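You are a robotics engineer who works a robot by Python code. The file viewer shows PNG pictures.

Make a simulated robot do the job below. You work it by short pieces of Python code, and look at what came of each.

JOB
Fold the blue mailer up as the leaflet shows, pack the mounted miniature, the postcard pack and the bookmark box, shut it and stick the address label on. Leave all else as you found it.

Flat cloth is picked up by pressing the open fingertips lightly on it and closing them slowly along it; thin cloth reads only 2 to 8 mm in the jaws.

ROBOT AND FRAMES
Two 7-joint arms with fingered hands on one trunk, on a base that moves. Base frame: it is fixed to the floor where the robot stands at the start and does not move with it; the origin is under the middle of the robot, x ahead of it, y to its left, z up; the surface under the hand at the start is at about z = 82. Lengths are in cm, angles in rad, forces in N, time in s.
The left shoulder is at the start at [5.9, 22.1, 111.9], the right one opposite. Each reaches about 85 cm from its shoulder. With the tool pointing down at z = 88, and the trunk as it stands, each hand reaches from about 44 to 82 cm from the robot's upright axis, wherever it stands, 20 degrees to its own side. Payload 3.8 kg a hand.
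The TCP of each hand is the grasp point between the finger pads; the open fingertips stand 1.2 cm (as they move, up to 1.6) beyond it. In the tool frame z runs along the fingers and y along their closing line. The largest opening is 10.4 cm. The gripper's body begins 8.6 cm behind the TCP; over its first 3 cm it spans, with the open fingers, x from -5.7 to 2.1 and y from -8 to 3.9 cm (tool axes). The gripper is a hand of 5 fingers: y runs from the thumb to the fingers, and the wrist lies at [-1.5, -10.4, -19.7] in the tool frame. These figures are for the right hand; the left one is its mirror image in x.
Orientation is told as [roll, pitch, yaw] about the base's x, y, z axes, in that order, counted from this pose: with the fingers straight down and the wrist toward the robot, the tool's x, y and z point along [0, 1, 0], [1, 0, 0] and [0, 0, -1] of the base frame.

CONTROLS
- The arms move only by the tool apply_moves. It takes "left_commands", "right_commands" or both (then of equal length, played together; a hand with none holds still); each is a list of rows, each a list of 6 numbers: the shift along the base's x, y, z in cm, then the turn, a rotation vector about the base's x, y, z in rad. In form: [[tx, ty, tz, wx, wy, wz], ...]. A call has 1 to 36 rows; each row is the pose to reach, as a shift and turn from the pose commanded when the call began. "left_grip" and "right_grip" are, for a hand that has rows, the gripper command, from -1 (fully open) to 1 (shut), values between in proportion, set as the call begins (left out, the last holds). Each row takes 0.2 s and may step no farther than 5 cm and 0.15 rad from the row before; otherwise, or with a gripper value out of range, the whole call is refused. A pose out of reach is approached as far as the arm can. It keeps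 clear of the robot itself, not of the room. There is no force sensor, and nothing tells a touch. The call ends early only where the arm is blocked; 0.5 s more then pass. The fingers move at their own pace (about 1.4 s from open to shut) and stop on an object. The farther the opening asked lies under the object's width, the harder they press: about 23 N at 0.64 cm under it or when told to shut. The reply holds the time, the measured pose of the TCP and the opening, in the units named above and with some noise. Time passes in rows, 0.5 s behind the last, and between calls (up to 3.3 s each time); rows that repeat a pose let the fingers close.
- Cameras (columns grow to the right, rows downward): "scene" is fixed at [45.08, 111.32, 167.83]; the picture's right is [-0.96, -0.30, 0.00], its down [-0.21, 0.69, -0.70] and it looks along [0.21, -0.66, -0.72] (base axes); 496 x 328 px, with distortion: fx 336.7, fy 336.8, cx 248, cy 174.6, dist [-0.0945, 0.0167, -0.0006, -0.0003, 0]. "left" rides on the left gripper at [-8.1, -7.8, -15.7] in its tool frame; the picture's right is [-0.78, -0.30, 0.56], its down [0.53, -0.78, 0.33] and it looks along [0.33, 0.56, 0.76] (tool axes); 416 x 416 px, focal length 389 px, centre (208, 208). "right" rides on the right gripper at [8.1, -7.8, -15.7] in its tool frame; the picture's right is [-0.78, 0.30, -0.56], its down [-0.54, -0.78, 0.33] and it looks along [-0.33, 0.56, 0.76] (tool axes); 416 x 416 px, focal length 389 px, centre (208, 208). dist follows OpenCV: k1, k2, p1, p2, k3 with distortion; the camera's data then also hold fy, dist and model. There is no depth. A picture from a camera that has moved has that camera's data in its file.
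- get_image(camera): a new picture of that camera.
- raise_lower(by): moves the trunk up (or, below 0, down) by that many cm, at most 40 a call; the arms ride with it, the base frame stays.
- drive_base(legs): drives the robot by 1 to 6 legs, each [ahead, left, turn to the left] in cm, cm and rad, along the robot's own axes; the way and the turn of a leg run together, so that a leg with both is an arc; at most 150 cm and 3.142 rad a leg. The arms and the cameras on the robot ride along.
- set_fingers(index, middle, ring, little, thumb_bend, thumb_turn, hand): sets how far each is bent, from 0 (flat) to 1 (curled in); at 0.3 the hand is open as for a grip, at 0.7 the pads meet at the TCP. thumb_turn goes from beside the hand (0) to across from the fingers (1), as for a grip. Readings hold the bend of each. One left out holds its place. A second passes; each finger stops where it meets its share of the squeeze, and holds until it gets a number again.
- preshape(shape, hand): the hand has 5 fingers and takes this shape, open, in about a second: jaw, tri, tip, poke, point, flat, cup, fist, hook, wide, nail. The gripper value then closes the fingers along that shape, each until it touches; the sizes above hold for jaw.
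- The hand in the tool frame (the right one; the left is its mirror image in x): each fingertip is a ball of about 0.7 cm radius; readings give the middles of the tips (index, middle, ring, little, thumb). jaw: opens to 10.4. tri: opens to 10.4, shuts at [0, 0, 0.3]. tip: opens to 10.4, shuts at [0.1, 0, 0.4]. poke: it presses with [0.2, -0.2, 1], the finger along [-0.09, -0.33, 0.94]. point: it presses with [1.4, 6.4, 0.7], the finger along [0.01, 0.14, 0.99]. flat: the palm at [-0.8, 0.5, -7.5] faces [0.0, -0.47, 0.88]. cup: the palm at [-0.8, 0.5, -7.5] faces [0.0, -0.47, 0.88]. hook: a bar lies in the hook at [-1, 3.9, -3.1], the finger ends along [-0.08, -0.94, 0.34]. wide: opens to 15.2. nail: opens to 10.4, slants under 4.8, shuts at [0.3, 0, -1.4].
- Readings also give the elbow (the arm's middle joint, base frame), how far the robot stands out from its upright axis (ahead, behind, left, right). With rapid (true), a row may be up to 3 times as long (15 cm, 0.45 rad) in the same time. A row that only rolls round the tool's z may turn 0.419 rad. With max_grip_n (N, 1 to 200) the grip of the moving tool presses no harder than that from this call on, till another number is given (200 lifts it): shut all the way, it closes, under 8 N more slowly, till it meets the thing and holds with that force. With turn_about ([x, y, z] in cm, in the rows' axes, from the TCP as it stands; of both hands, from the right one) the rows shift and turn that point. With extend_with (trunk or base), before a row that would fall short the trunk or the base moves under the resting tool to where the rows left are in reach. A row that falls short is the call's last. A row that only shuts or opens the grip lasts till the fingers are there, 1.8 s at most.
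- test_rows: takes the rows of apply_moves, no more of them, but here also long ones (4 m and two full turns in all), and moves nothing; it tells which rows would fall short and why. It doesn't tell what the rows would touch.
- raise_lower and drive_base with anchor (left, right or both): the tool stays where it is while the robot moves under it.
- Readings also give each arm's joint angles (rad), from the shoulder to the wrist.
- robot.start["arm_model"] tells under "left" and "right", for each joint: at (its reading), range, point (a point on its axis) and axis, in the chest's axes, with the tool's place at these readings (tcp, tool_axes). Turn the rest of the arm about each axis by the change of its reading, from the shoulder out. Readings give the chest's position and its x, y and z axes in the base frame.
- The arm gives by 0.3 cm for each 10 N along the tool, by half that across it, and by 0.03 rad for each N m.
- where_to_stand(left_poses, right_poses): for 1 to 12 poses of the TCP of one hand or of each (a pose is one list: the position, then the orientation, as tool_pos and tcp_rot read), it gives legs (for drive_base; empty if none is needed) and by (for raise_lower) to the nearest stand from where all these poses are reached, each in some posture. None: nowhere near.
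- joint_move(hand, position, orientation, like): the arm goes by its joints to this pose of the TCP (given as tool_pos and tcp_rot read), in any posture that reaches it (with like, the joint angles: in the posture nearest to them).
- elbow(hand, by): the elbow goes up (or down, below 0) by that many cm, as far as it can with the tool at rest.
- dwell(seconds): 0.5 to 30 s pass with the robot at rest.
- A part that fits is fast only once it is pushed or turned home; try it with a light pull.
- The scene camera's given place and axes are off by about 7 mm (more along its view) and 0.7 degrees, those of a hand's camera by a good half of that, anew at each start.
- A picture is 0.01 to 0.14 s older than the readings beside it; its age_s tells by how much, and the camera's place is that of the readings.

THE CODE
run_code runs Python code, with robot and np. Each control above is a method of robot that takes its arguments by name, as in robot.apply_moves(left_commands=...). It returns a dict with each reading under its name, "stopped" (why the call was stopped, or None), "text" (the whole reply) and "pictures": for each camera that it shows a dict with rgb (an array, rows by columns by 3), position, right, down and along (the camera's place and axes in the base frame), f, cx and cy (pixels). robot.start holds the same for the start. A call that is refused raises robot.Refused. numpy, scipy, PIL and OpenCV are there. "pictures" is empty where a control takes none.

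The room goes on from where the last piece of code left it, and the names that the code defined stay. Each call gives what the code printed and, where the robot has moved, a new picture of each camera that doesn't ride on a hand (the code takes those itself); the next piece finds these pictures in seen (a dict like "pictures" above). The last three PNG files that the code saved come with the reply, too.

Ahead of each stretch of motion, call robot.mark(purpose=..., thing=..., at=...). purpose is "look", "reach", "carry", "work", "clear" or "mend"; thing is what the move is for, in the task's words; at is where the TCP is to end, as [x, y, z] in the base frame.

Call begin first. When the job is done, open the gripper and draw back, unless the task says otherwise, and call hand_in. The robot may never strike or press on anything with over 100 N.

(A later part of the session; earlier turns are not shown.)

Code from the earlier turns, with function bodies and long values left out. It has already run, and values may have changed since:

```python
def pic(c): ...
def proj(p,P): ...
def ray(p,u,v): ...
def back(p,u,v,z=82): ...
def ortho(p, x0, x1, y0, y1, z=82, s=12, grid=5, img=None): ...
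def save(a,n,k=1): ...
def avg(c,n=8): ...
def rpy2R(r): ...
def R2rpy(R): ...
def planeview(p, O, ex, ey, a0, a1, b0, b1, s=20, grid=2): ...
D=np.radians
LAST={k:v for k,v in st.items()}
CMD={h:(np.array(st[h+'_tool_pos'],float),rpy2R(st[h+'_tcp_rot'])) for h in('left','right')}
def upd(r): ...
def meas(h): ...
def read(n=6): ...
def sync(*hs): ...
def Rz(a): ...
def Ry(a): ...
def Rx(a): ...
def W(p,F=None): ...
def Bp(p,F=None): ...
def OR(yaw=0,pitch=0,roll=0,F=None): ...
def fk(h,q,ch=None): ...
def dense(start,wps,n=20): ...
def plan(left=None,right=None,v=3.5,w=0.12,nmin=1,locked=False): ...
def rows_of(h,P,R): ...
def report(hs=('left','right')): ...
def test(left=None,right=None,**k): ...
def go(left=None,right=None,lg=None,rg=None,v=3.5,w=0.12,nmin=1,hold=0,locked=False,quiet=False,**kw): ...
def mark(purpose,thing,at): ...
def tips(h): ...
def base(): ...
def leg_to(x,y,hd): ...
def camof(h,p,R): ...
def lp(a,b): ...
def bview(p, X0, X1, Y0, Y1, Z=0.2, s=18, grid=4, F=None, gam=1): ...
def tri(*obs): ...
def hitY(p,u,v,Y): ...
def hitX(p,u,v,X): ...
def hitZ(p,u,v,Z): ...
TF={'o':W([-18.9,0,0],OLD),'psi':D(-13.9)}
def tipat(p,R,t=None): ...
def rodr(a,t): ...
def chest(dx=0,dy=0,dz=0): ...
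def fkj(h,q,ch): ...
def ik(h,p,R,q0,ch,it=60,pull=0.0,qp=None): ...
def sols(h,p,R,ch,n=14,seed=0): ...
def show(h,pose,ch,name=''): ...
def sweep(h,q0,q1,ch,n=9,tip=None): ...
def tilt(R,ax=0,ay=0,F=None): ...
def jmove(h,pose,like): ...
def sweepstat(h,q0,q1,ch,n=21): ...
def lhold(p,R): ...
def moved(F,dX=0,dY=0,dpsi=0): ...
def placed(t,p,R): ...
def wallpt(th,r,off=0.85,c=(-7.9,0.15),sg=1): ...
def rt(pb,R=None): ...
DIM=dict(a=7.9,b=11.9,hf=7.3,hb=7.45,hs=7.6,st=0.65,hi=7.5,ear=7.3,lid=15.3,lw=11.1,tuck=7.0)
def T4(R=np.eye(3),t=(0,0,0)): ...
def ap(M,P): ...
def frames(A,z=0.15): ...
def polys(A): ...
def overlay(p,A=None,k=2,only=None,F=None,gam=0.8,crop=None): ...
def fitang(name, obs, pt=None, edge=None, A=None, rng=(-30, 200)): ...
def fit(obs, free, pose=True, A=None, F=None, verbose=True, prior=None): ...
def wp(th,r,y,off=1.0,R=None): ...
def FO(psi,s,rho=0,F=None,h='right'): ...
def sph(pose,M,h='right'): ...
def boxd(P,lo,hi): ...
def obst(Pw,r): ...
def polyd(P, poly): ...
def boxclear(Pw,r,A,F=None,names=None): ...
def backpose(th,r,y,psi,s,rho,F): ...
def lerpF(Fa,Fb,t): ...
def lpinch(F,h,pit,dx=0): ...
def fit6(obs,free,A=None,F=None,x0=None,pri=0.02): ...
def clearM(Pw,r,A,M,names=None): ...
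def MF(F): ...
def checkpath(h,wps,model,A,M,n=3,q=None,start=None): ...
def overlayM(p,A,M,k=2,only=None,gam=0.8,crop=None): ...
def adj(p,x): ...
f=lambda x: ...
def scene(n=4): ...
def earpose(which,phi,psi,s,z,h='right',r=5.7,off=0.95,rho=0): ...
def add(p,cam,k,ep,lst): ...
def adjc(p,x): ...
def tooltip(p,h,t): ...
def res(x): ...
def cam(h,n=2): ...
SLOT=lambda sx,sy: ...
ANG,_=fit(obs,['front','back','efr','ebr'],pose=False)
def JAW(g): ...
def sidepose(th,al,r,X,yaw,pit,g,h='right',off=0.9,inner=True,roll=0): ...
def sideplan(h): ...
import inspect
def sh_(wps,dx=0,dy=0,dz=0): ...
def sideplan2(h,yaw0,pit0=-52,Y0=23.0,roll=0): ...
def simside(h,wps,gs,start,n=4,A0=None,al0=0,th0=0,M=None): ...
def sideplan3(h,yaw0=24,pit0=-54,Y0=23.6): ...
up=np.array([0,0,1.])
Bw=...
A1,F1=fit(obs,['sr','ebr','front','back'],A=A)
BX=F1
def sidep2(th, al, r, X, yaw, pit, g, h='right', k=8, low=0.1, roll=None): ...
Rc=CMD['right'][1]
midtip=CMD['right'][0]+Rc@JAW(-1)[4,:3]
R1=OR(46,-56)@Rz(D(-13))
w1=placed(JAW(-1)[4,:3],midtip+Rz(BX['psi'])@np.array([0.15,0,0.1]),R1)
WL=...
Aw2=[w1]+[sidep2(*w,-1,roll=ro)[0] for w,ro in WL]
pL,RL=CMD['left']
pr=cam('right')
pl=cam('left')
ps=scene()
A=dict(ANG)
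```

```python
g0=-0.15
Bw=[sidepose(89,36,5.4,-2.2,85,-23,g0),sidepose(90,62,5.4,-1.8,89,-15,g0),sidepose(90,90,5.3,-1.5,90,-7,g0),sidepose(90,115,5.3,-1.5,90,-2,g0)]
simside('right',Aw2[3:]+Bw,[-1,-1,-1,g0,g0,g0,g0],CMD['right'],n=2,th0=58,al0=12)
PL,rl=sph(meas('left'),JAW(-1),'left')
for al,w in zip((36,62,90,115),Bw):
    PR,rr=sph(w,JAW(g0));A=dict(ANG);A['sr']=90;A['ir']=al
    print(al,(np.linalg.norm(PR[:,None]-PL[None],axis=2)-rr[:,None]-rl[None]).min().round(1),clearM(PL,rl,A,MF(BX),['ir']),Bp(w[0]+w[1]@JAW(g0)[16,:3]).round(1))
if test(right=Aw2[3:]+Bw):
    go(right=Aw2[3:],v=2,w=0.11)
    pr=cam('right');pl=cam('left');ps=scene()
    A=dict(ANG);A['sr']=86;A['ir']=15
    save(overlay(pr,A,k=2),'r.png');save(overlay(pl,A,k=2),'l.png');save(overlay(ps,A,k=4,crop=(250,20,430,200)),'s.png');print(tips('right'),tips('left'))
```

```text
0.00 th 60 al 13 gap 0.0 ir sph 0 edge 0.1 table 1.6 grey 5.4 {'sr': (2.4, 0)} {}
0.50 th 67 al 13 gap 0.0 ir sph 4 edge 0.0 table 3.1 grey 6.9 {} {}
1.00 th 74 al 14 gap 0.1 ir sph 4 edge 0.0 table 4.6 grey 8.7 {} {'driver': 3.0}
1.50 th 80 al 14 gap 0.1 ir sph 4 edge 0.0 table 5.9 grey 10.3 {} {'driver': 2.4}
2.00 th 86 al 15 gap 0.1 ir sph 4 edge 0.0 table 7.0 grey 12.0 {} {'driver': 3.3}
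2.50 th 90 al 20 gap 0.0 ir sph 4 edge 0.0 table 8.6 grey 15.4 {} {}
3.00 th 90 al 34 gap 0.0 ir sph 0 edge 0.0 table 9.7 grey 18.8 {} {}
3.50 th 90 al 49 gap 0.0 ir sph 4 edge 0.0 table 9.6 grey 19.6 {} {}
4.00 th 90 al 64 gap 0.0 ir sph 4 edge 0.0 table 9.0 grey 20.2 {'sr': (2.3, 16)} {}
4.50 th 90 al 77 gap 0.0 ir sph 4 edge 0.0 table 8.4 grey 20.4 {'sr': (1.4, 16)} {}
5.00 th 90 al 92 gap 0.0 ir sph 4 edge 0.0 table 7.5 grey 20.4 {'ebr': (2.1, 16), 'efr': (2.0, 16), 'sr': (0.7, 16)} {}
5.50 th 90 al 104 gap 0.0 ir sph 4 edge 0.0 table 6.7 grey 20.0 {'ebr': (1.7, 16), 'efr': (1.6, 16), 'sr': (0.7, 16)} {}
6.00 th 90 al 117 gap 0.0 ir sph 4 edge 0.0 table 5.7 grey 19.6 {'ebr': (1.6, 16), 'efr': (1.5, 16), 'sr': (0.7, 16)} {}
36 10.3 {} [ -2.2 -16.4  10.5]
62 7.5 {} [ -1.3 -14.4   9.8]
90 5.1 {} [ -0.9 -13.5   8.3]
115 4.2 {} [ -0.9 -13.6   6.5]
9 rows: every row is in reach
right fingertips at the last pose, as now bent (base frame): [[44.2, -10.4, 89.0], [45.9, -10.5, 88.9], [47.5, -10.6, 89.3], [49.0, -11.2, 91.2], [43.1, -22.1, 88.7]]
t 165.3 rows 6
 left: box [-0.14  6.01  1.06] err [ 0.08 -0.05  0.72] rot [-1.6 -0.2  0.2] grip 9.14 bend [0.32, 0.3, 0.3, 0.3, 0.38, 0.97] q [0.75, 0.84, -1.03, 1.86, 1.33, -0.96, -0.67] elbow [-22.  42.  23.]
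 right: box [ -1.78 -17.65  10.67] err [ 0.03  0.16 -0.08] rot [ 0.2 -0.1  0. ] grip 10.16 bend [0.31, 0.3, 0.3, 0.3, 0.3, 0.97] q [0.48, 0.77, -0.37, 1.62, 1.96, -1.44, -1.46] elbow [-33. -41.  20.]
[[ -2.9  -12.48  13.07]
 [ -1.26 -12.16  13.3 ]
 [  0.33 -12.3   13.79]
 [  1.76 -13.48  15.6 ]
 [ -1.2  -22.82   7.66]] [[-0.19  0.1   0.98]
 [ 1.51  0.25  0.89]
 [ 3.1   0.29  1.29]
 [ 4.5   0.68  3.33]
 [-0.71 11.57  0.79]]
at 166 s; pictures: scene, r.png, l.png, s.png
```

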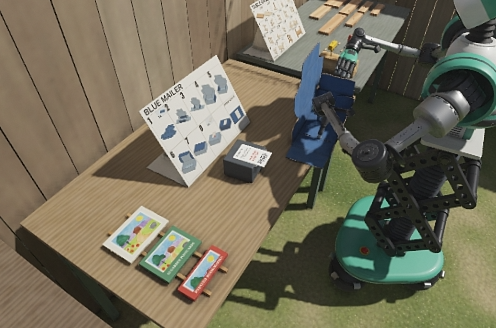

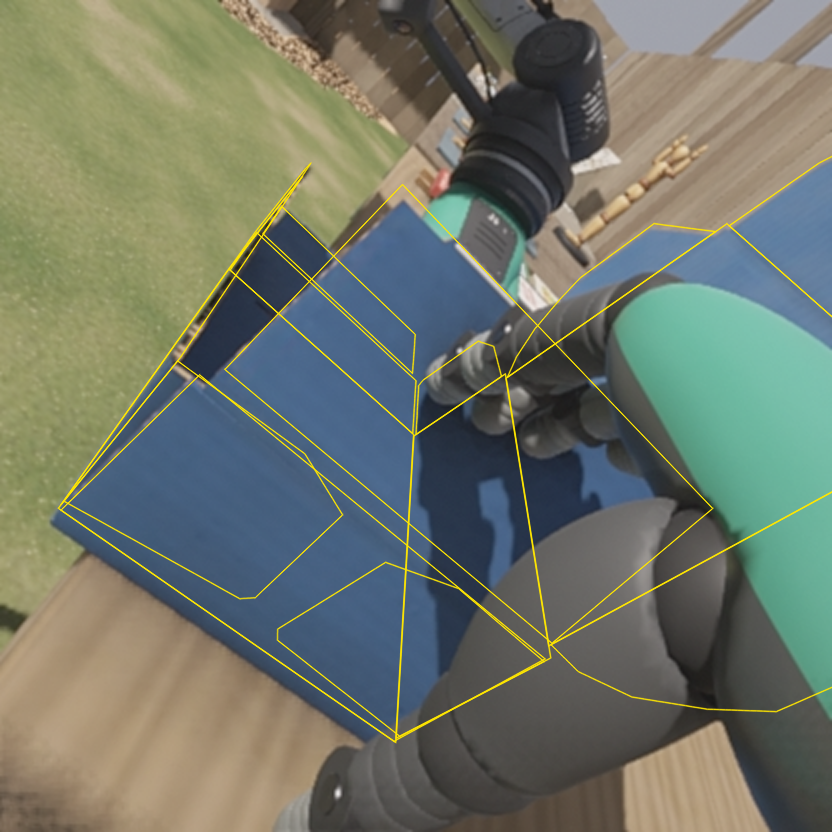

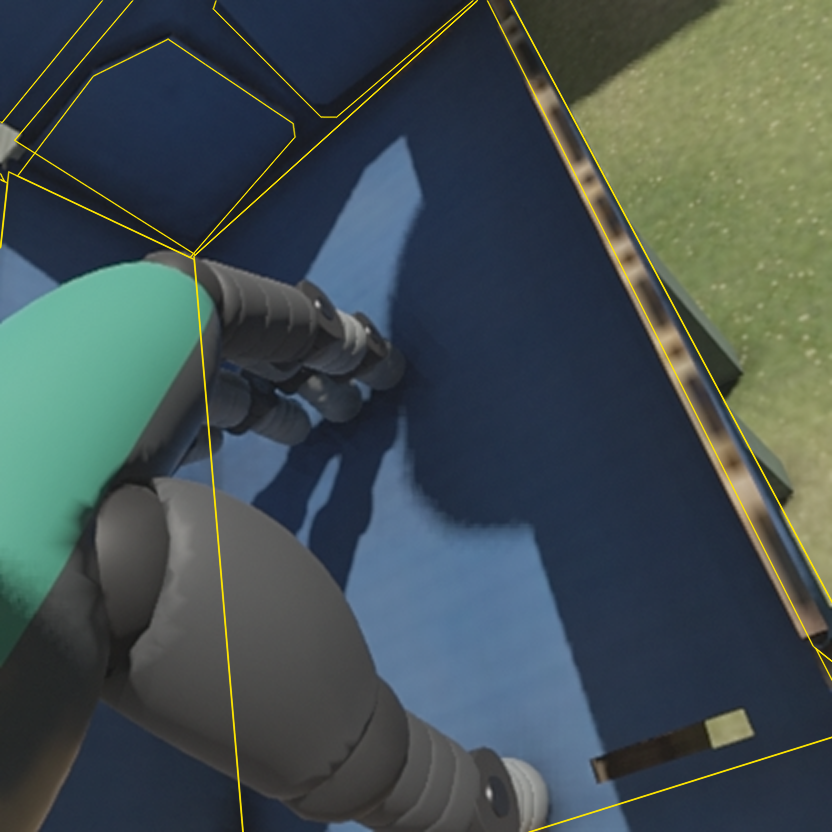

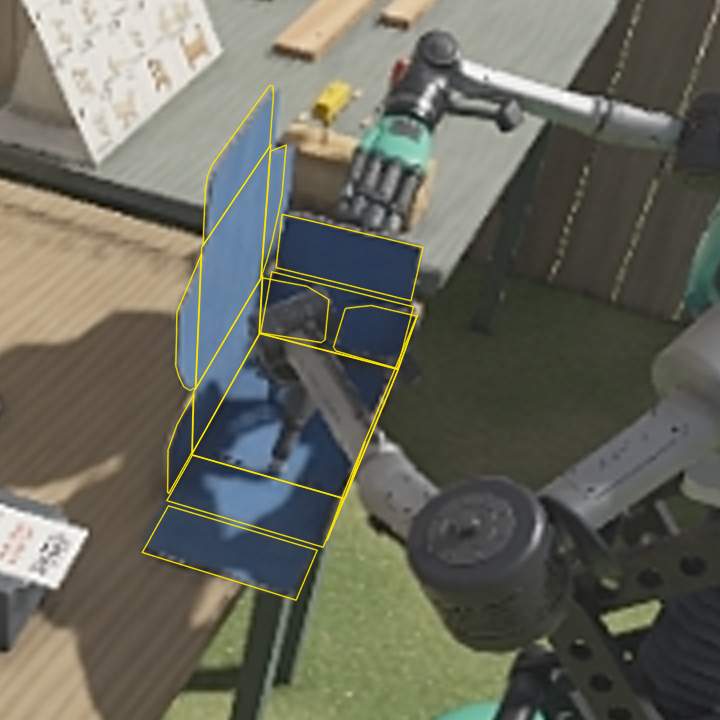

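```python
mark('work','blue mailer: roll right inner panel over the ears',Bw[-1][0])
go(right=Bw,rg=g0,v=1.8,w=0.1)
pr=cam('right');pl=cam('left');ps=scene()
A=dict(ANG);A['sr']=90;A['ir']=115
save(overlay(pr,A,k=2),'r.png');save(overlay(pl,A,k=2,gam=0.6),'l.png');save(overlay(ps,A,k=4,crop=(250,20,430,200)),'s.png');print(tips('right'),tips('left'))
```

```text
t 167.5 rows 8
 left: box [-0.13  6.02  1.05] err [ 0.09 -0.04  0.71] rot [-1.4 -0.3  0.4] grip 9.06 bend [0.32, 0.3, 0.3, 0.3, 0.38, 0.97] q [0.75, 0.84, -1.03, 1.86, 1.33, -0.96, -0.66] elbow [-21.  42.  23.]
 right: box [-0.77 -9.63  6.95] err [ 0.11  0.21 -0.01] rot [ 0.2 -0.2  0.2] grip 6.04 bend [0.46, 0.46, 0.47, 0.48, 0.48, 1.0] q [0.74, 0.64, -0.74, 1.73, 1.45, -1.4, -0.95] elbow [-27. -37.  20.]
[[ -1.36  -5.85   6.71]
 [  0.31  -5.83   6.64]
 [  1.94  -5.83   7.13]
 [  3.3   -6.06   8.18]
 [ -0.78 -13.4    6.46]] [[-0.17  0.11  0.95]
 [ 1.53  0.27  0.86]
 [ 3.12  0.31  1.26]
 [ 4.52  0.69  3.3 ]
 [-0.71 11.59  0.8 ]]
at 168 s; pictures: scene, r.png, l.png, s.png
```

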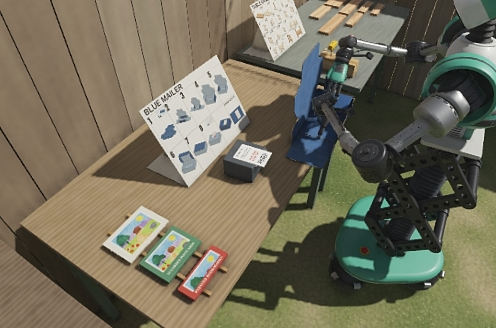

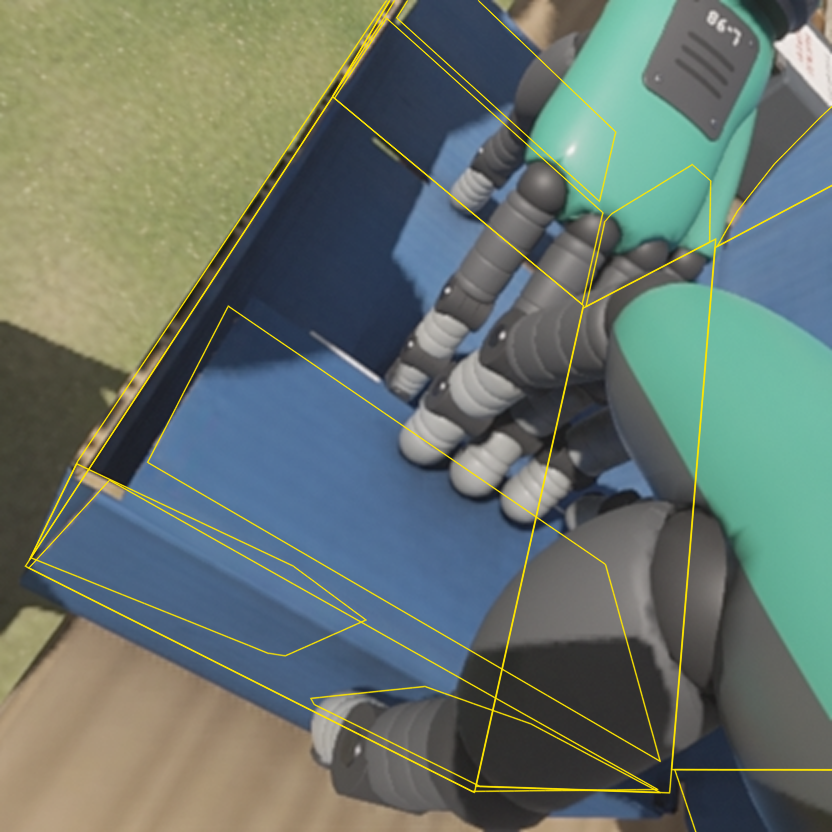

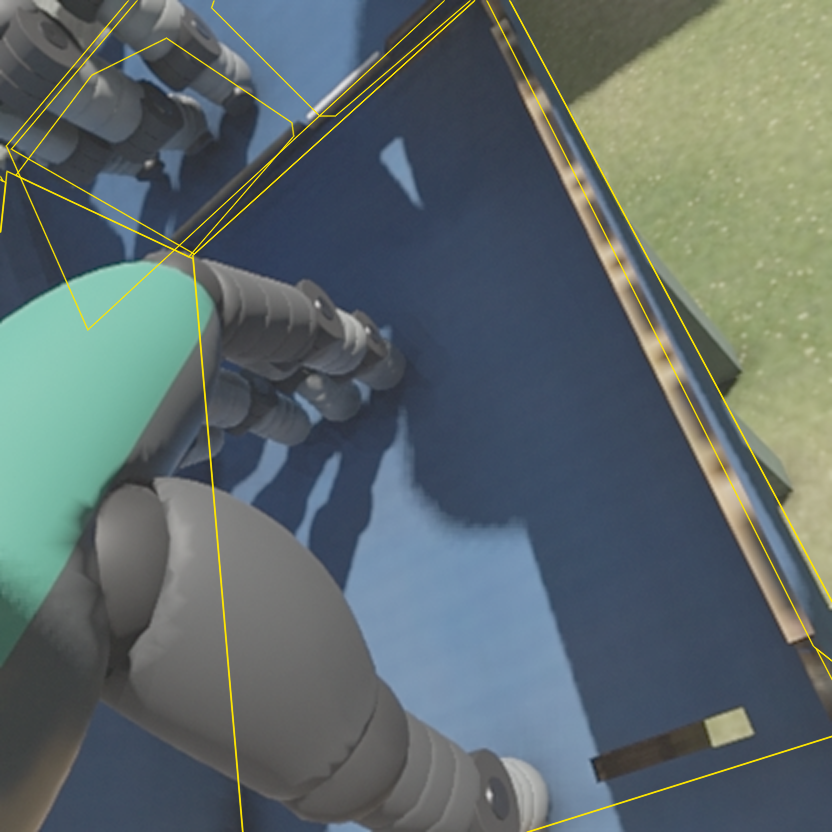

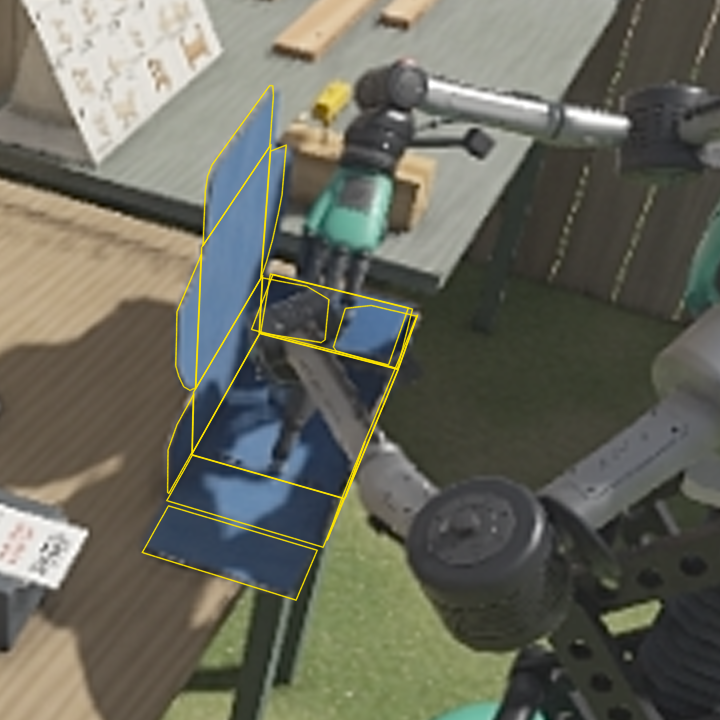

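```python
try:
    print(tri([(pr,156,166),(pl,189,27.5)])); print(tri([(pr,190,190),(pl,155,59)]))
except Exception as e: print(e)
save(np.hstack([overlay(pr,A,k=4,only=['x'],crop=(0,110,230,340)),overlay(pl,A,k=4,only=['x'],gam=0.6,crop=(40,0,270,230))]),'z.png')
```

```text
not enough values to unpack (expected 3, got 2)
at 168 s; pictures: z.png
```

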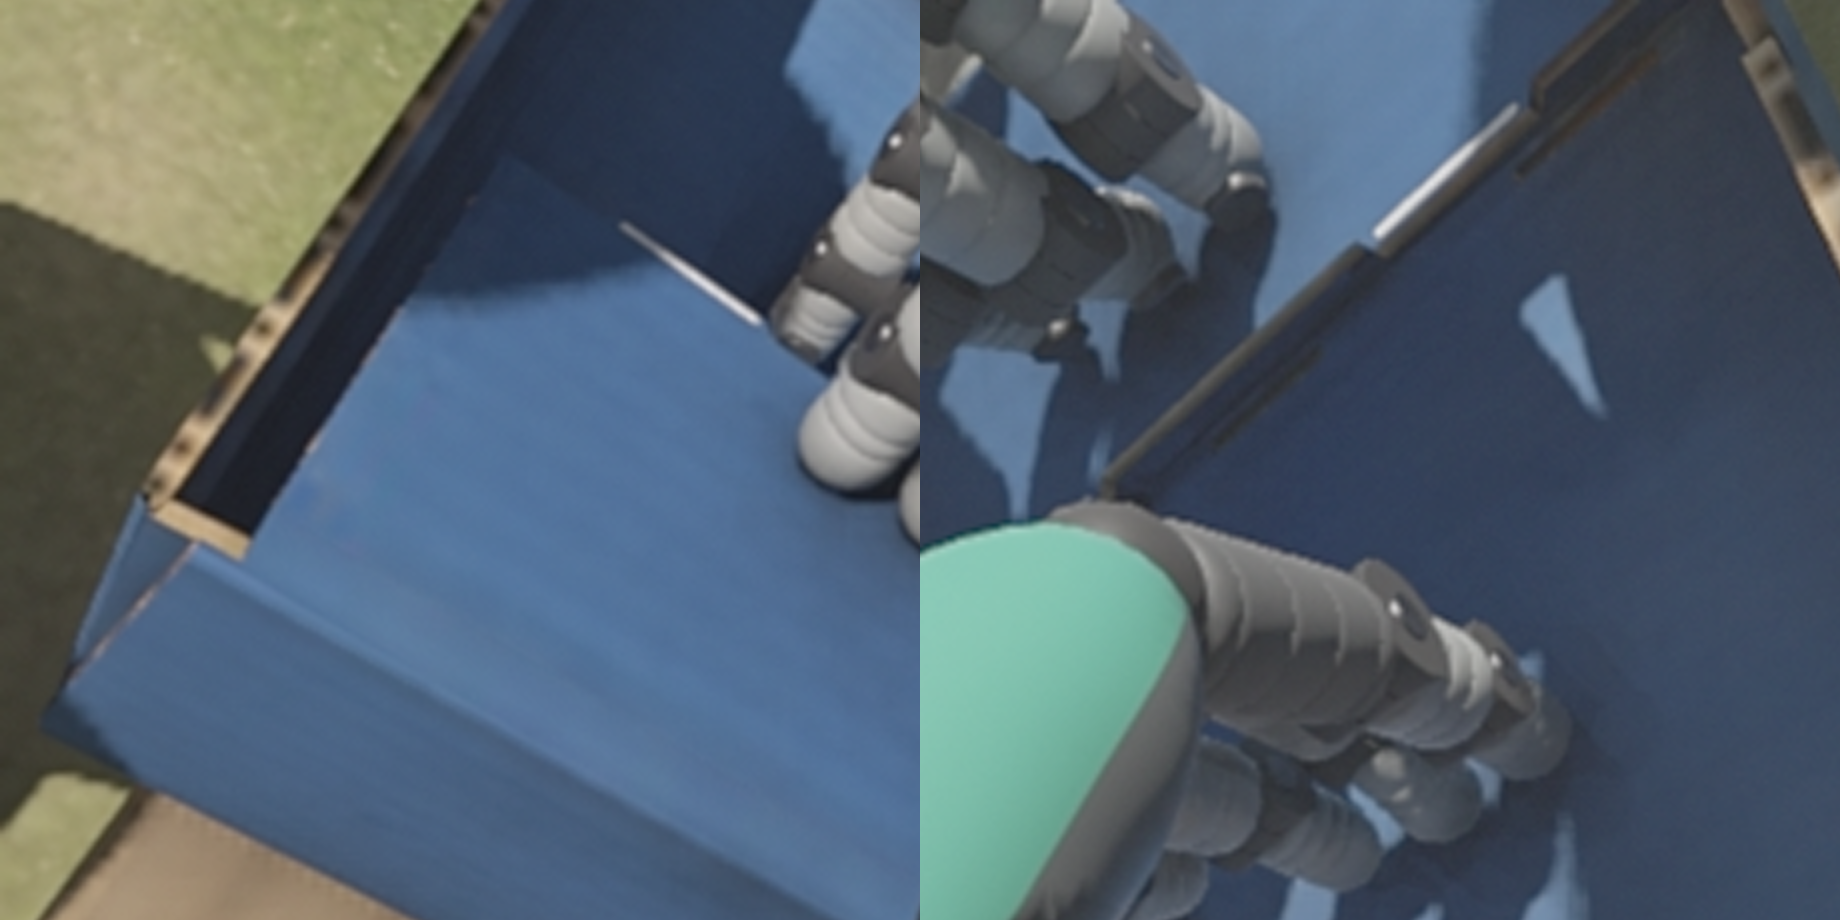

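```python
for o in ([(pr,622/4,110+226/4),(pl,40+(1517-920)/4,105/4)],[(pr,760/4,110+322/4),(pl,40+(1377-920)/4,238/4)]):
    P,e=tri(*o);print(Bp(P).round(2),round(e,2))
for nm,(u,v),X in (('tipcorner',(503,155),-7.15),('hinge',(246,560),-7.15),('strip front',(195,545),-7.8),('outer bottom',(62,700),-7.8),('bottom',(42,720),-7.9)):
    print(nm,hitX(pr,u/4,110+v/4,X).round(2))
print('front top corner',hitZ(pr,150/4,110+490/4,7.45))
```

```text
[-5.25 -4.31  5.6 ] 0.13
[-2.81 -4.31  5.59] 0.14
tipcorner [-7.15 -5.41  6.81]
hinge [ -7.15 -11.17   5.51]
strip front [ -7.8  -11.92   7.07]
outer bottom [ -7.8  -12.41   1.93]
bottom [ -7.9 -12.9   2.6]
front top corner [ -8.45091602 -11.81135103   7.45      ]
at 168 s; pictures: none, as the robot has not moved
```

```python
R90=OR(90,0)
go(right=[(W([-0.85,-9.7,5.6]),R90),(W([-0.85,-10.05,4.55]),R90)],rg=0.1,v=1.3,quiet=True)
go(right=[(W([-0.85,-10.9,3.2]),R90)],rg=0.44,v=1.0)
pr=cam('right');pl=cam('left');ps=scene()
A=dict(ANG);A['sr']=90;A['ir']=160
save(overlay(pr,A,k=2,only=['base','front']),'r.png');save(overlay(pl,A,k=2,gam=0.6,only=['base','front']),'l.png');print(tips('right'),tips('left'))
```

```text
t 171.5 rows 2
 left: box [-0.15  6.01  1.06] err [ 0.07 -0.05  0.72] rot [-1.5 -0.2  0.4] grip 9.06 bend [0.32, 0.3, 0.3, 0.3, 0.38, 0.97] q [0.75, 0.84, -1.03, 1.86, 1.33, -0.96, -0.67] elbow [-21.  42.  23.]
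 right: box [ -0.83 -10.73   3.24] err [0.02 0.17 0.04] rot [-0.  -0.2  0.2] grip 3.71 bend [0.57, 0.56, 0.58, 0.59, 0.57, 1.0] q [0.7, 0.64, -0.78, 1.68, 1.4, -1.36, -1.0] elbow [-28. -37.  20.]
[[ -1.47  -8.32   2.86]
 [  0.15  -8.19   3.05]
 [  1.84  -8.43   3.31]
 [  3.46  -8.34   4.53]
 [ -0.83 -12.79   3.  ]] [[-0.19  0.1   0.97]
 [ 1.51  0.25  0.88]
 [ 3.1   0.3   1.28]
 [ 4.5   0.68  3.32]
 [-0.58 11.63  0.78]]
at 172 s; pictures: scene, r.png, l.png
```

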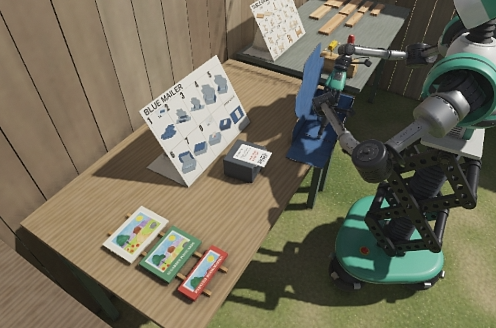

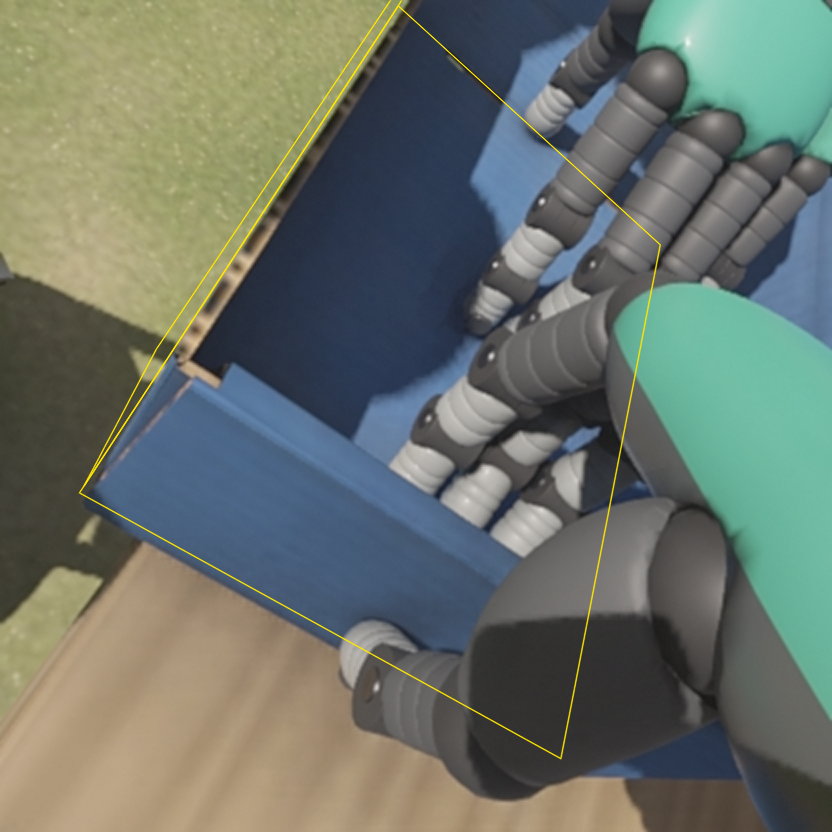

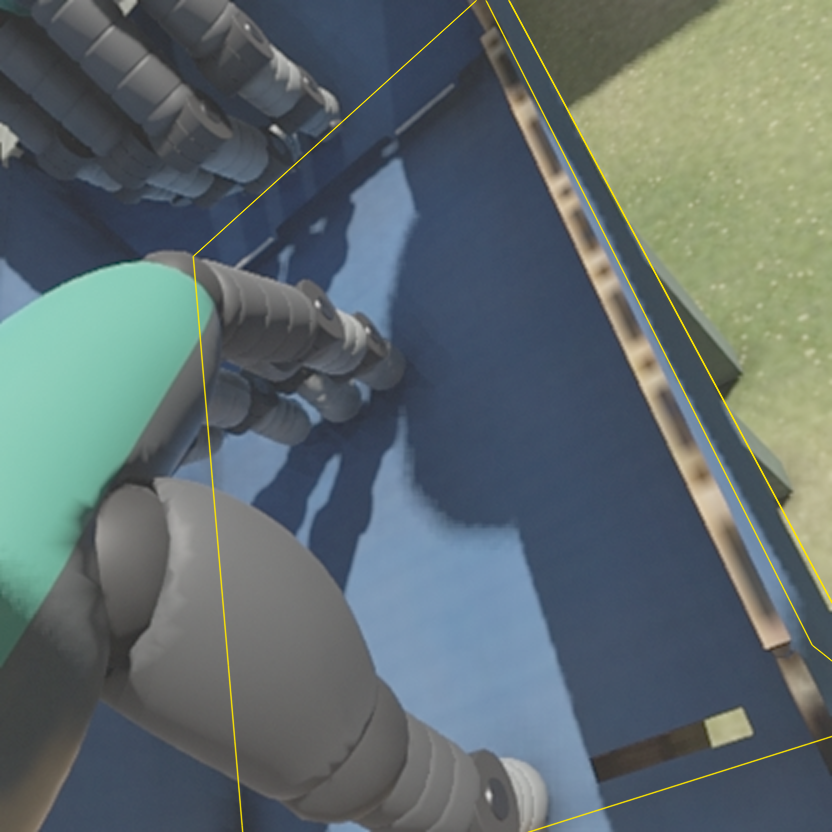

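```python
go(right=[(W([-0.85,-11.75,2.85]),R90)],rg=1,v=0.6,hold=3)
pr=cam('right');pl=cam('left');ps=scene()
A=dict(ANG);A['sr']=90;A['ir']=180
save(overlay(pr,A,k=2,only=['base','front']),'r.png');save(overlay(pl,A,k=2,gam=0.6,only=['base','front']),'l.png');print(tips('right'),tips('left'))
save(overlay(pl,A,k=5,only=['x'],gam=0.5,crop=(60,0,270,160)),'z.png')
```

```text
t 174.7 rows 5
 left: box [-0.09  5.98  1.06] err [ 0.13 -0.07  0.72] rot [-1.4 -0.2  0.2] grip 8.98 bend [0.32, 0.3, 0.3, 0.3, 0.38, 0.97] q [0.76, 0.84, -1.03, 1.85, 1.33, -0.96, -0.66] elbow [-21.  42.  23.]
 right: box [ -0.76 -11.43   3.07] err [0.09 0.32 0.22] rot [ 0.2 -0.3  0.5] grip 2.42 bend [0.61, 0.6, 0.62, 0.64, 0.63, 1.0] q [0.7, 0.65, -0.77, 1.68, 1.42, -1.36, -1.03] elbow [-28. -38.  20.]
[[ -1.37  -9.51   2.71]
 [  0.27  -9.41   2.84]
 [  2.06  -9.45   3.02]
 [  3.51  -9.68   4.23]
 [ -0.71 -12.83   2.92]] [[-0.14  0.08  0.97]
 [ 1.47  0.06  0.86]
 [ 3.15  0.27  1.27]
 [ 4.55  0.65  3.31]
 [-0.64 11.6   0.82]]
at 175 s; pictures: scene, r.png, l.png, z.png
```

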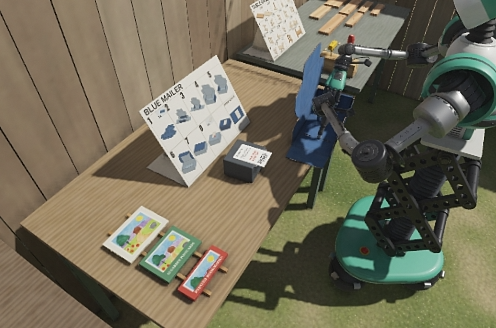

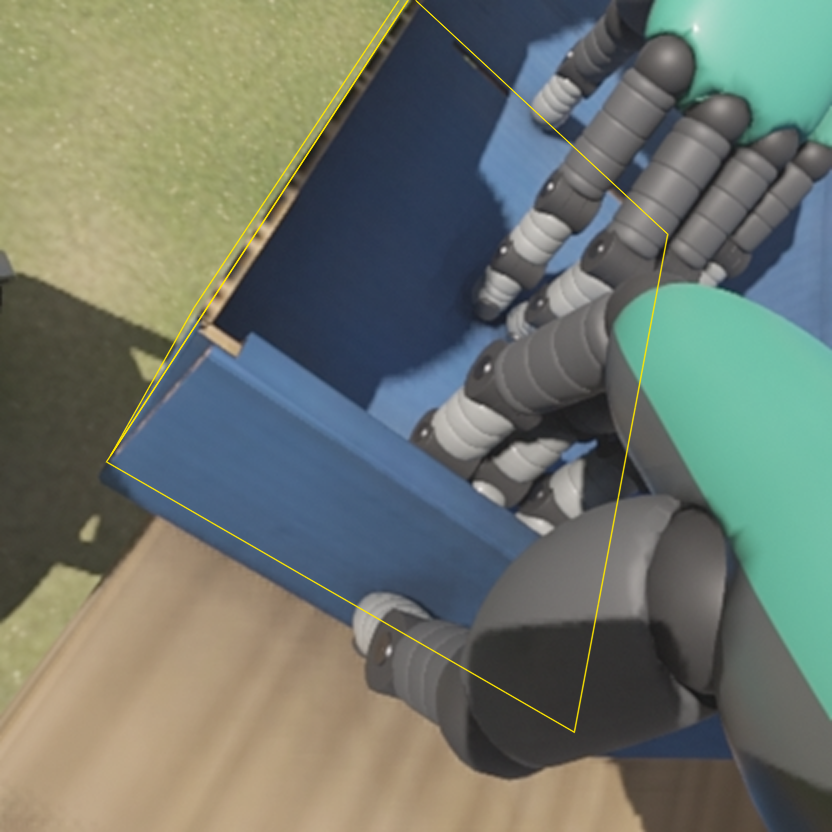

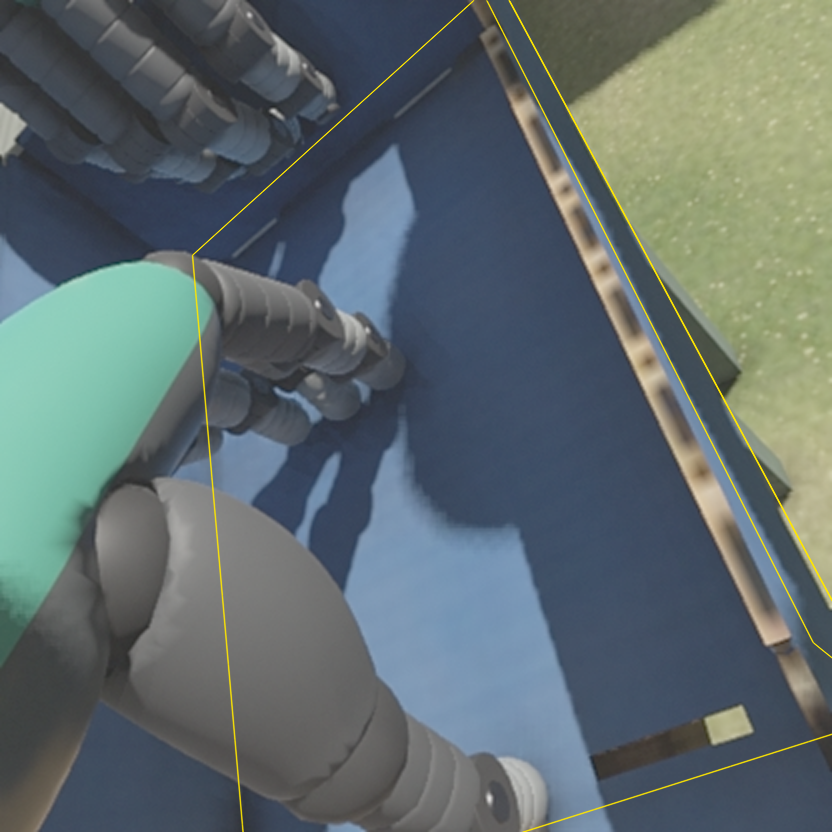

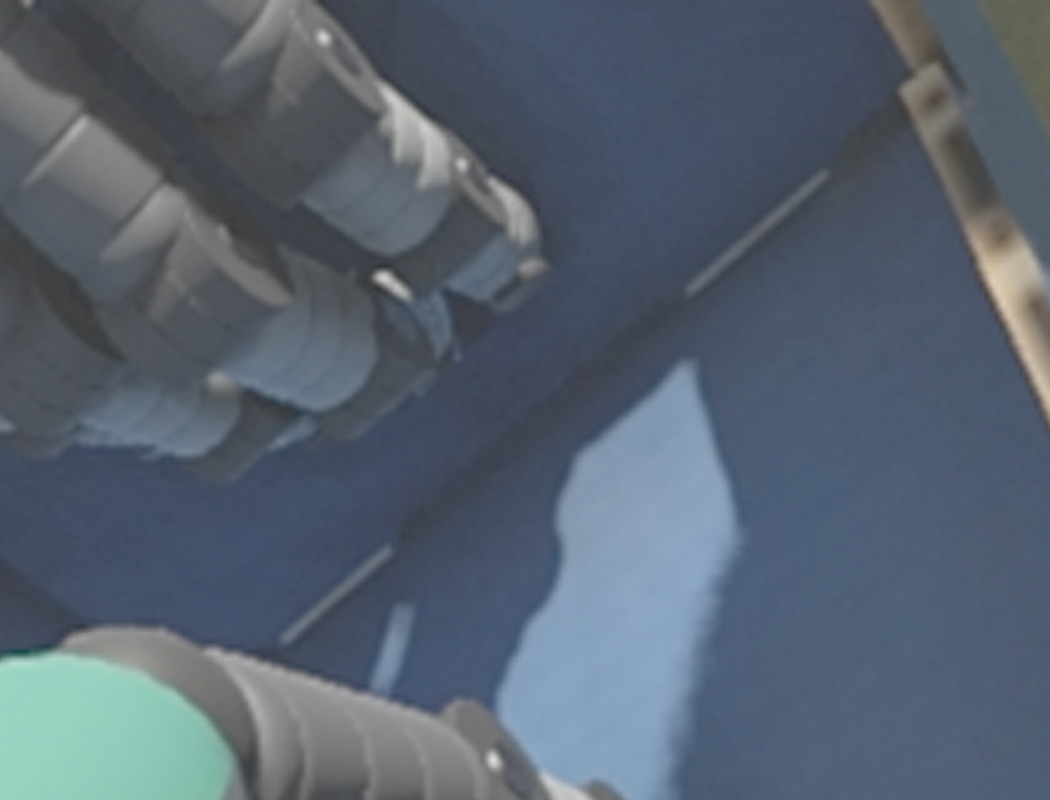

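```python
for u,v in ((830,172),(687,295),(392,547),(283,642)):
    print(hitZ(pl,60+u/5,v/5,0.35).round(2),hitZ(pl,60+u/5,v/5,0.6).round(2))
print(LAST['text'][:1500])
pl2=cam('left',4);save(overlay(pl2,A,k=5,only=['x'],gam=0.5,crop=(60,0,270,160)),'z.png')
r=upd(robot.dwell(seconds=0.5));report();print(tips('right'))
```

```text
[-5.38 -9.45  0.35] [-5.45 -9.09  0.6 ]
[-2.9  -9.48  0.35] [-3.02 -9.11  0.6 ]
[ 2.92 -9.57  0.35] [ 2.72 -9.2   0.6 ]
[ 5.38 -9.58  0.35] [ 5.13 -9.21  0.6 ]
time_s: 174.7
left_tool_pos: [46.99, -0.77, 83.21]
left_tcp_rot: [0.059, -0.025, -1.636]
left_grip_width: 8.98
left_shape: jaw
left_bend: [0.32, 0.3, 0.3, 0.3, 0.38, 0.97]
left_fingertips: [[-0.52, 5.88, 0.21], [1.08, 6.02, 0.42], [2.79, 5.95, 0.1], [4.33, 5.73, -1.86], [-0.13, -5.65, 0.09]]
left_joint angles: [0.756, 0.838, -1.028, 1.854, 1.332, -0.958, -0.665]
left_elbow: [31.31, 38.07, 104.96]
right_tool_pos: [43.86, -17.91, 85.22]
right_tcp_rot: [-0.005, -0.005, 1.438]
right_grip_width: 2.42
right_shape: jaw
right_bend: [0.61, 0.6, 0.62, 0.64, 0.63, 1.0]
right_fingertips: [[0.59, 1.92, 0.37], [-1.05, 2.01, 0.25], [-2.84, 1.95, 0.07], [-4.3, 1.71, -1.13], [-0.04, -1.4, 0.14]]
right_joint angles: [0.695, 0.649, -0.766, 1.677, 1.419, -1.36, -1.031]
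right_elbow: [13.04, -39.98, 102.04]
right joints allow a turn about the tool's z of: [2.793, -2.443]
trunk travel left (down, up): [-28.2, 17.4]
robot x, y, heading: [3.47, 1.25, -0.241]
stands out: [51.5, 37.2, 49.9, 46.1]
chest position: [2.96, 1.78, 121.08]
chest axes: [[0.968, -0.238, -0.0794], [0.2387, 0.9711, -0.0007], [0.0773, -0.0183, 0.9968]]
 left: box [-0.1   5.94  1.06] err [ 0.12 -0.11  0.72] rot [-1.6 -0.3  0.1] grip 9.02 bend [0.32, 0.3, 0.3, 0.3, 0.38, 0.97] q [0.75, 0.84, -1.03, 1.85, 1.33, -0.96, -0.67] elbow [-21.  42.  23.]
 right: box [ -0.71 -11.48   2.91] err [0.14 0.27 0.06] rot [ 0.  -0.3  0.2] grip 2.03 bend [0.64, 0.63, 0.64, 0.66, 0.63, 1.0] q [0.7, 0.65, -0.77, 1.68, 1.42, -1.36, -1.03] elbow [-28. -38.  20.]
[[ -1.28 -10.     2.63]
 [  0.43  -9.78   2.58]
 [  1.98  -9.83   2.98]
 [  3.57  -9.94   4.12]
 [ -0.67 -12.73   2.8 ]]
at 178 s; pictures: scene, z.png
```

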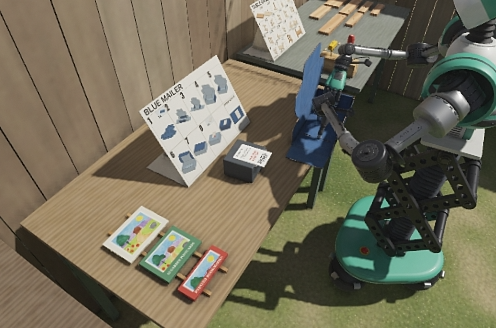

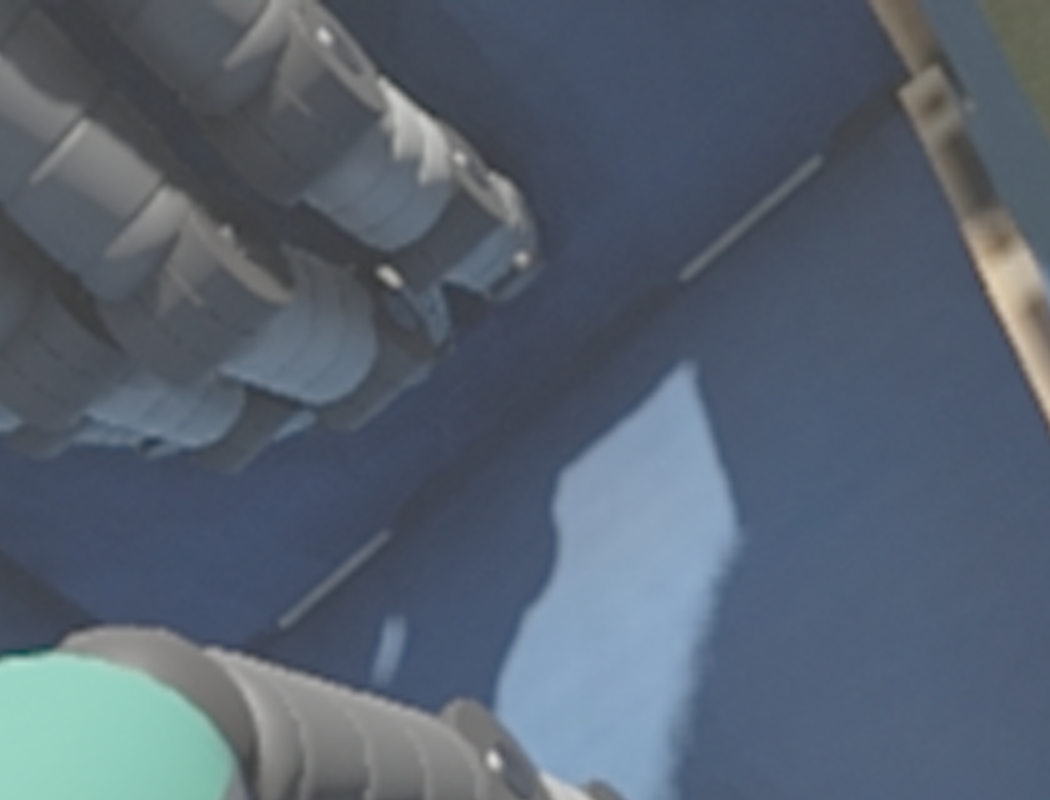

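```python
r=upd(robot.dwell(seconds=1.0));report();print(tips('right'))
pl2=cam('left',4);save(overlay(pl2,A,k=5,only=['x'],gam=0.5,crop=(60,0,270,160)),'z.png')
```

```text
left: box [-0.03  5.91  1.08] err [ 0.19 -0.14  0.74] rot [-1.6 -0.3  0.1] grip 9.03 bend [0.32, 0.3, 0.3, 0.3, 0.38, 0.97] q [0.75, 0.84, -1.03, 1.85, 1.34, -0.96, -0.67] elbow [-21.  42.  23.]
 right: box [ -0.86 -11.82   2.89] err [-0.01 -0.07  0.04] rot [-0.1 -0.2  0.2] grip 1.62 bend [0.68, 0.67, 0.67, 0.67, 0.65, 1.0] q [0.7, 0.65, -0.77, 1.68, 1.42, -1.36, -1.03] elbow [-28. -38.  20.]
[[ -1.51 -10.63   2.72]
 [  0.17 -10.52   2.63]
 [  1.82 -10.59   3.02]
 [  3.38 -10.57   4.1 ]
 [ -0.83 -12.78   2.81]]
at 181 s; pictures: scene, z.png
```

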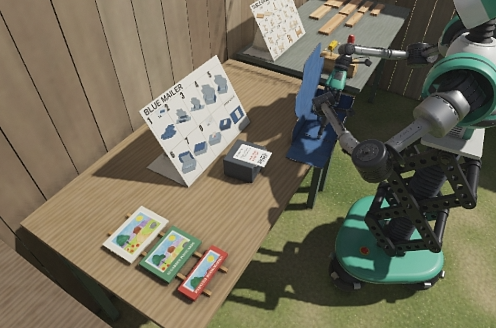

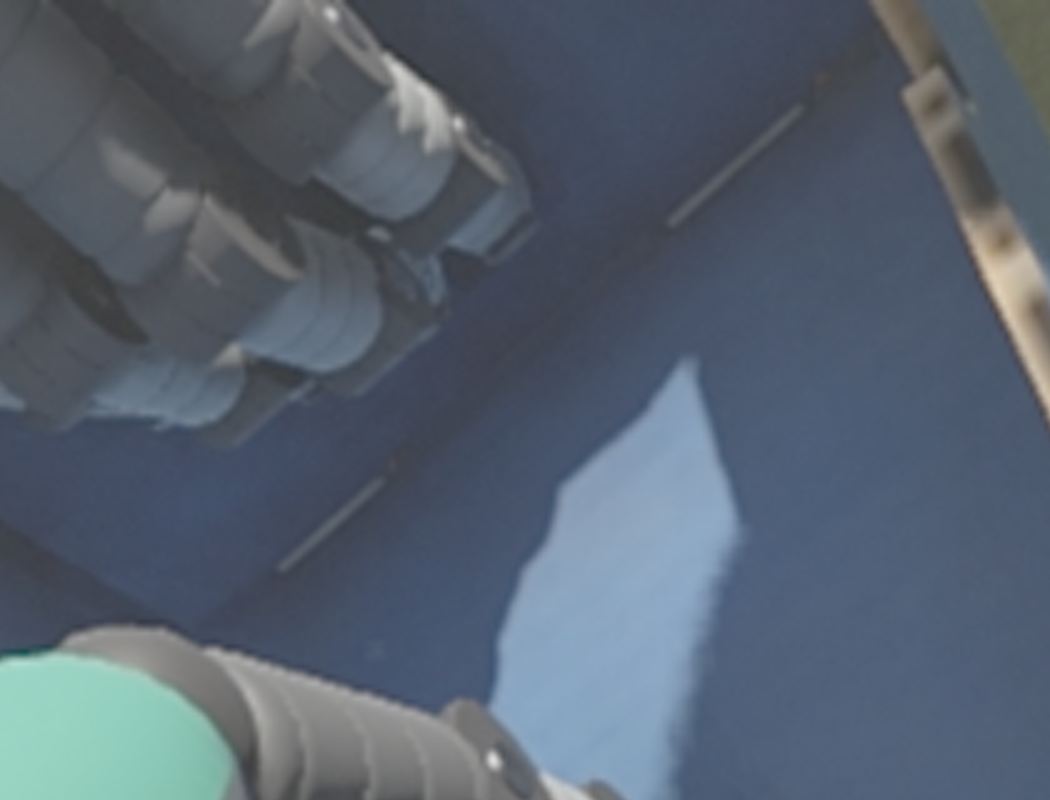

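```python
for u,v in ((803,106),(670,225),(383,480),(280,572)):
    print(hitZ(pl2,60+u/5,v/5,0.35).round(2))
pl3=cam('left',6);pr3=cam('right',2)
save(np.vstack([overlay(pl3,A,k=5,only=['x'],gam=0.5,crop=(60,0,270,160))]),'z.png');save(overlay(pr3,A,k=2,only=['x']),'r.png')
r=robot.test_rows(right_commands=[[0,0,0,0,0,0]]);print({k:r[k] for k in r if 'grip' in k or 'time' in k})
```

```text
[ -5.4  -11.09   0.35]
[ -3.   -11.1    0.35]
[  2.88 -11.15   0.35]
[  5.27 -11.16   0.35]
{}
at 184 s; pictures: scene, z.png, r.png
```

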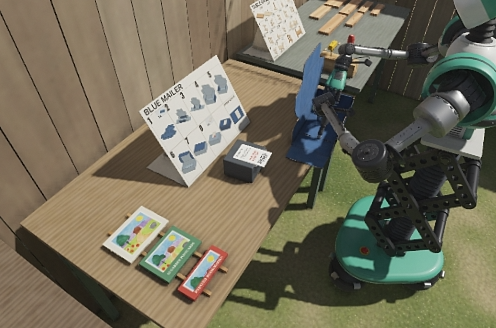

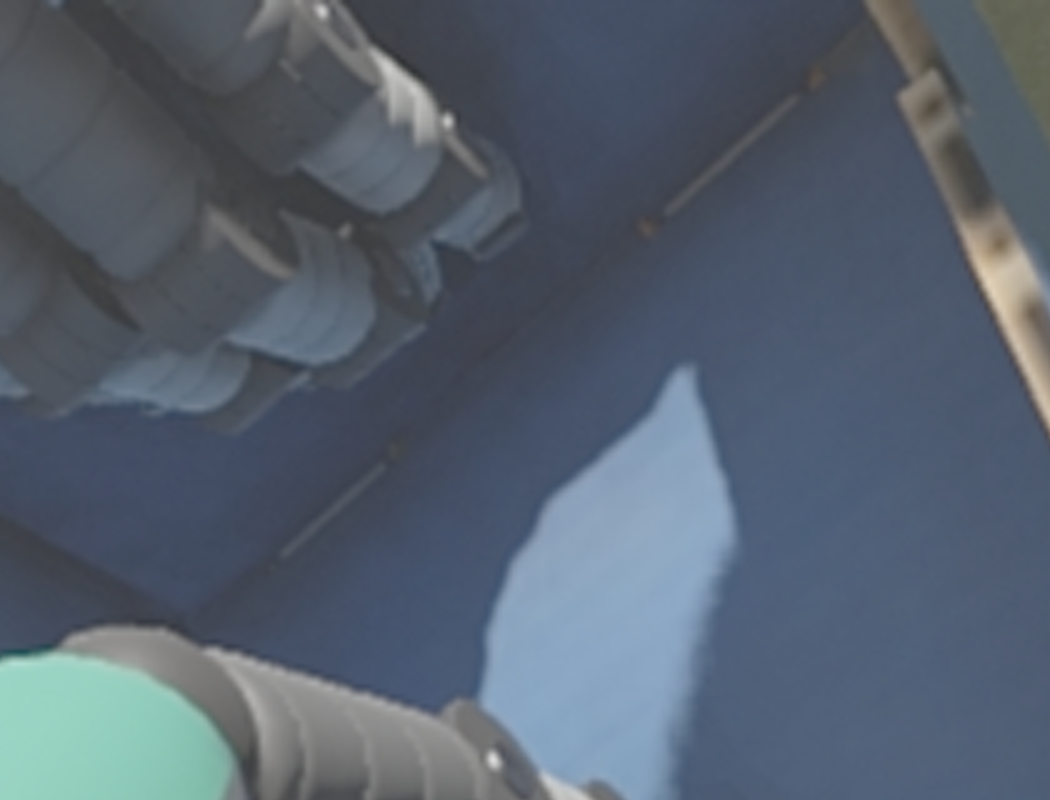

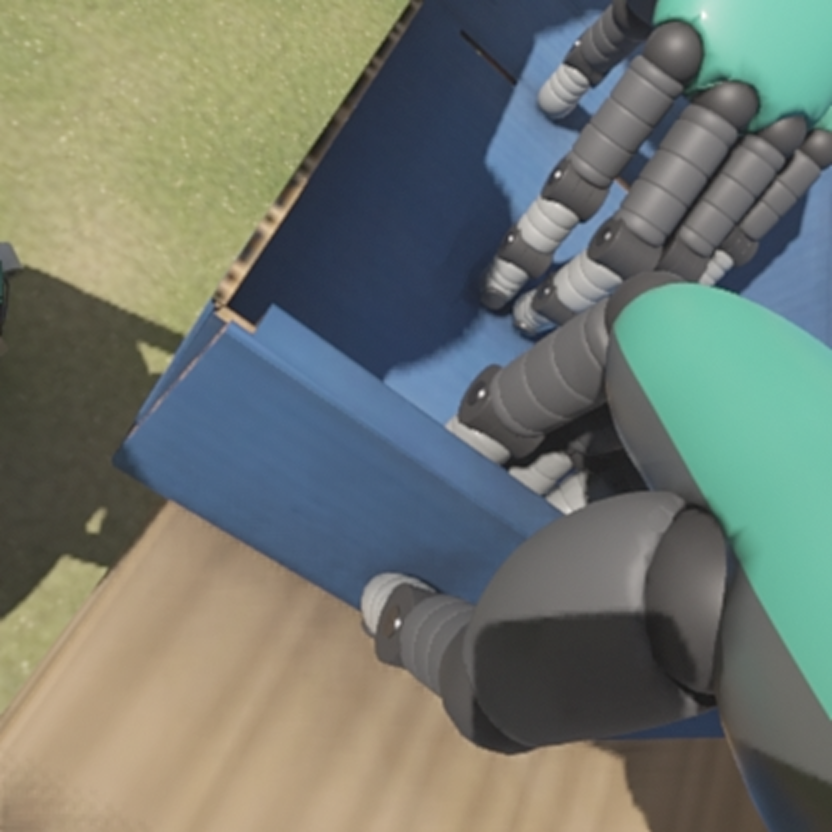

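```python
p0=CMD['right'][0];wps=[(p0+0.15*up,R90),(W([-0.7,-11.0,6]),OR(87,0)),(W([-0.4,-10.2,9.8]),OR(84,0))]
mark('clear','blue mailer: right side wall',wps[-1][0])
go(right=[(p0+0.05*up,R90)],rg=-1,quiet=True)
go(right=wps[1:],v=3)
pr=cam('right');pl=cam('left',4);ps=scene()
A=dict(ANG);A.update(sr=90,ir=180,efr=90,ebr=90,front=89.5,back=89)
save(overlay(pr,A,k=2),'r.png');save(overlay(pl,A,k=2,gam=0.55,only=['base','front']),'l.png');save(overlay(ps,A,k=4,crop=(250,20,430,200)),'s.png')
```

```text
t 190.7 rows 4
 left: box [-0.03  5.92  1.1 ] err [ 0.19 -0.13  0.76] rot [-1.4 -0.2  0.2] grip 9.12 bend [0.32, 0.3, 0.3, 0.3, 0.38, 0.97] q [0.76, 0.84, -1.03, 1.85, 1.33, -0.96, -0.67] elbow [-21.  42.  23.]
 right: box [ -0.4  -10.05   9.99] err [0.   0.15 0.19] rot [-0.1  0.   0.2] grip 9.65 bend [0.32, 0.3, 0.31, 0.3, 0.35, 0.97] q [0.78, 0.65, -0.72, 1.8, 1.41, -1.42, -0.78] elbow [-27. -38.  21.]
at 191 s; pictures: scene, r.png, l.png, s.png
```

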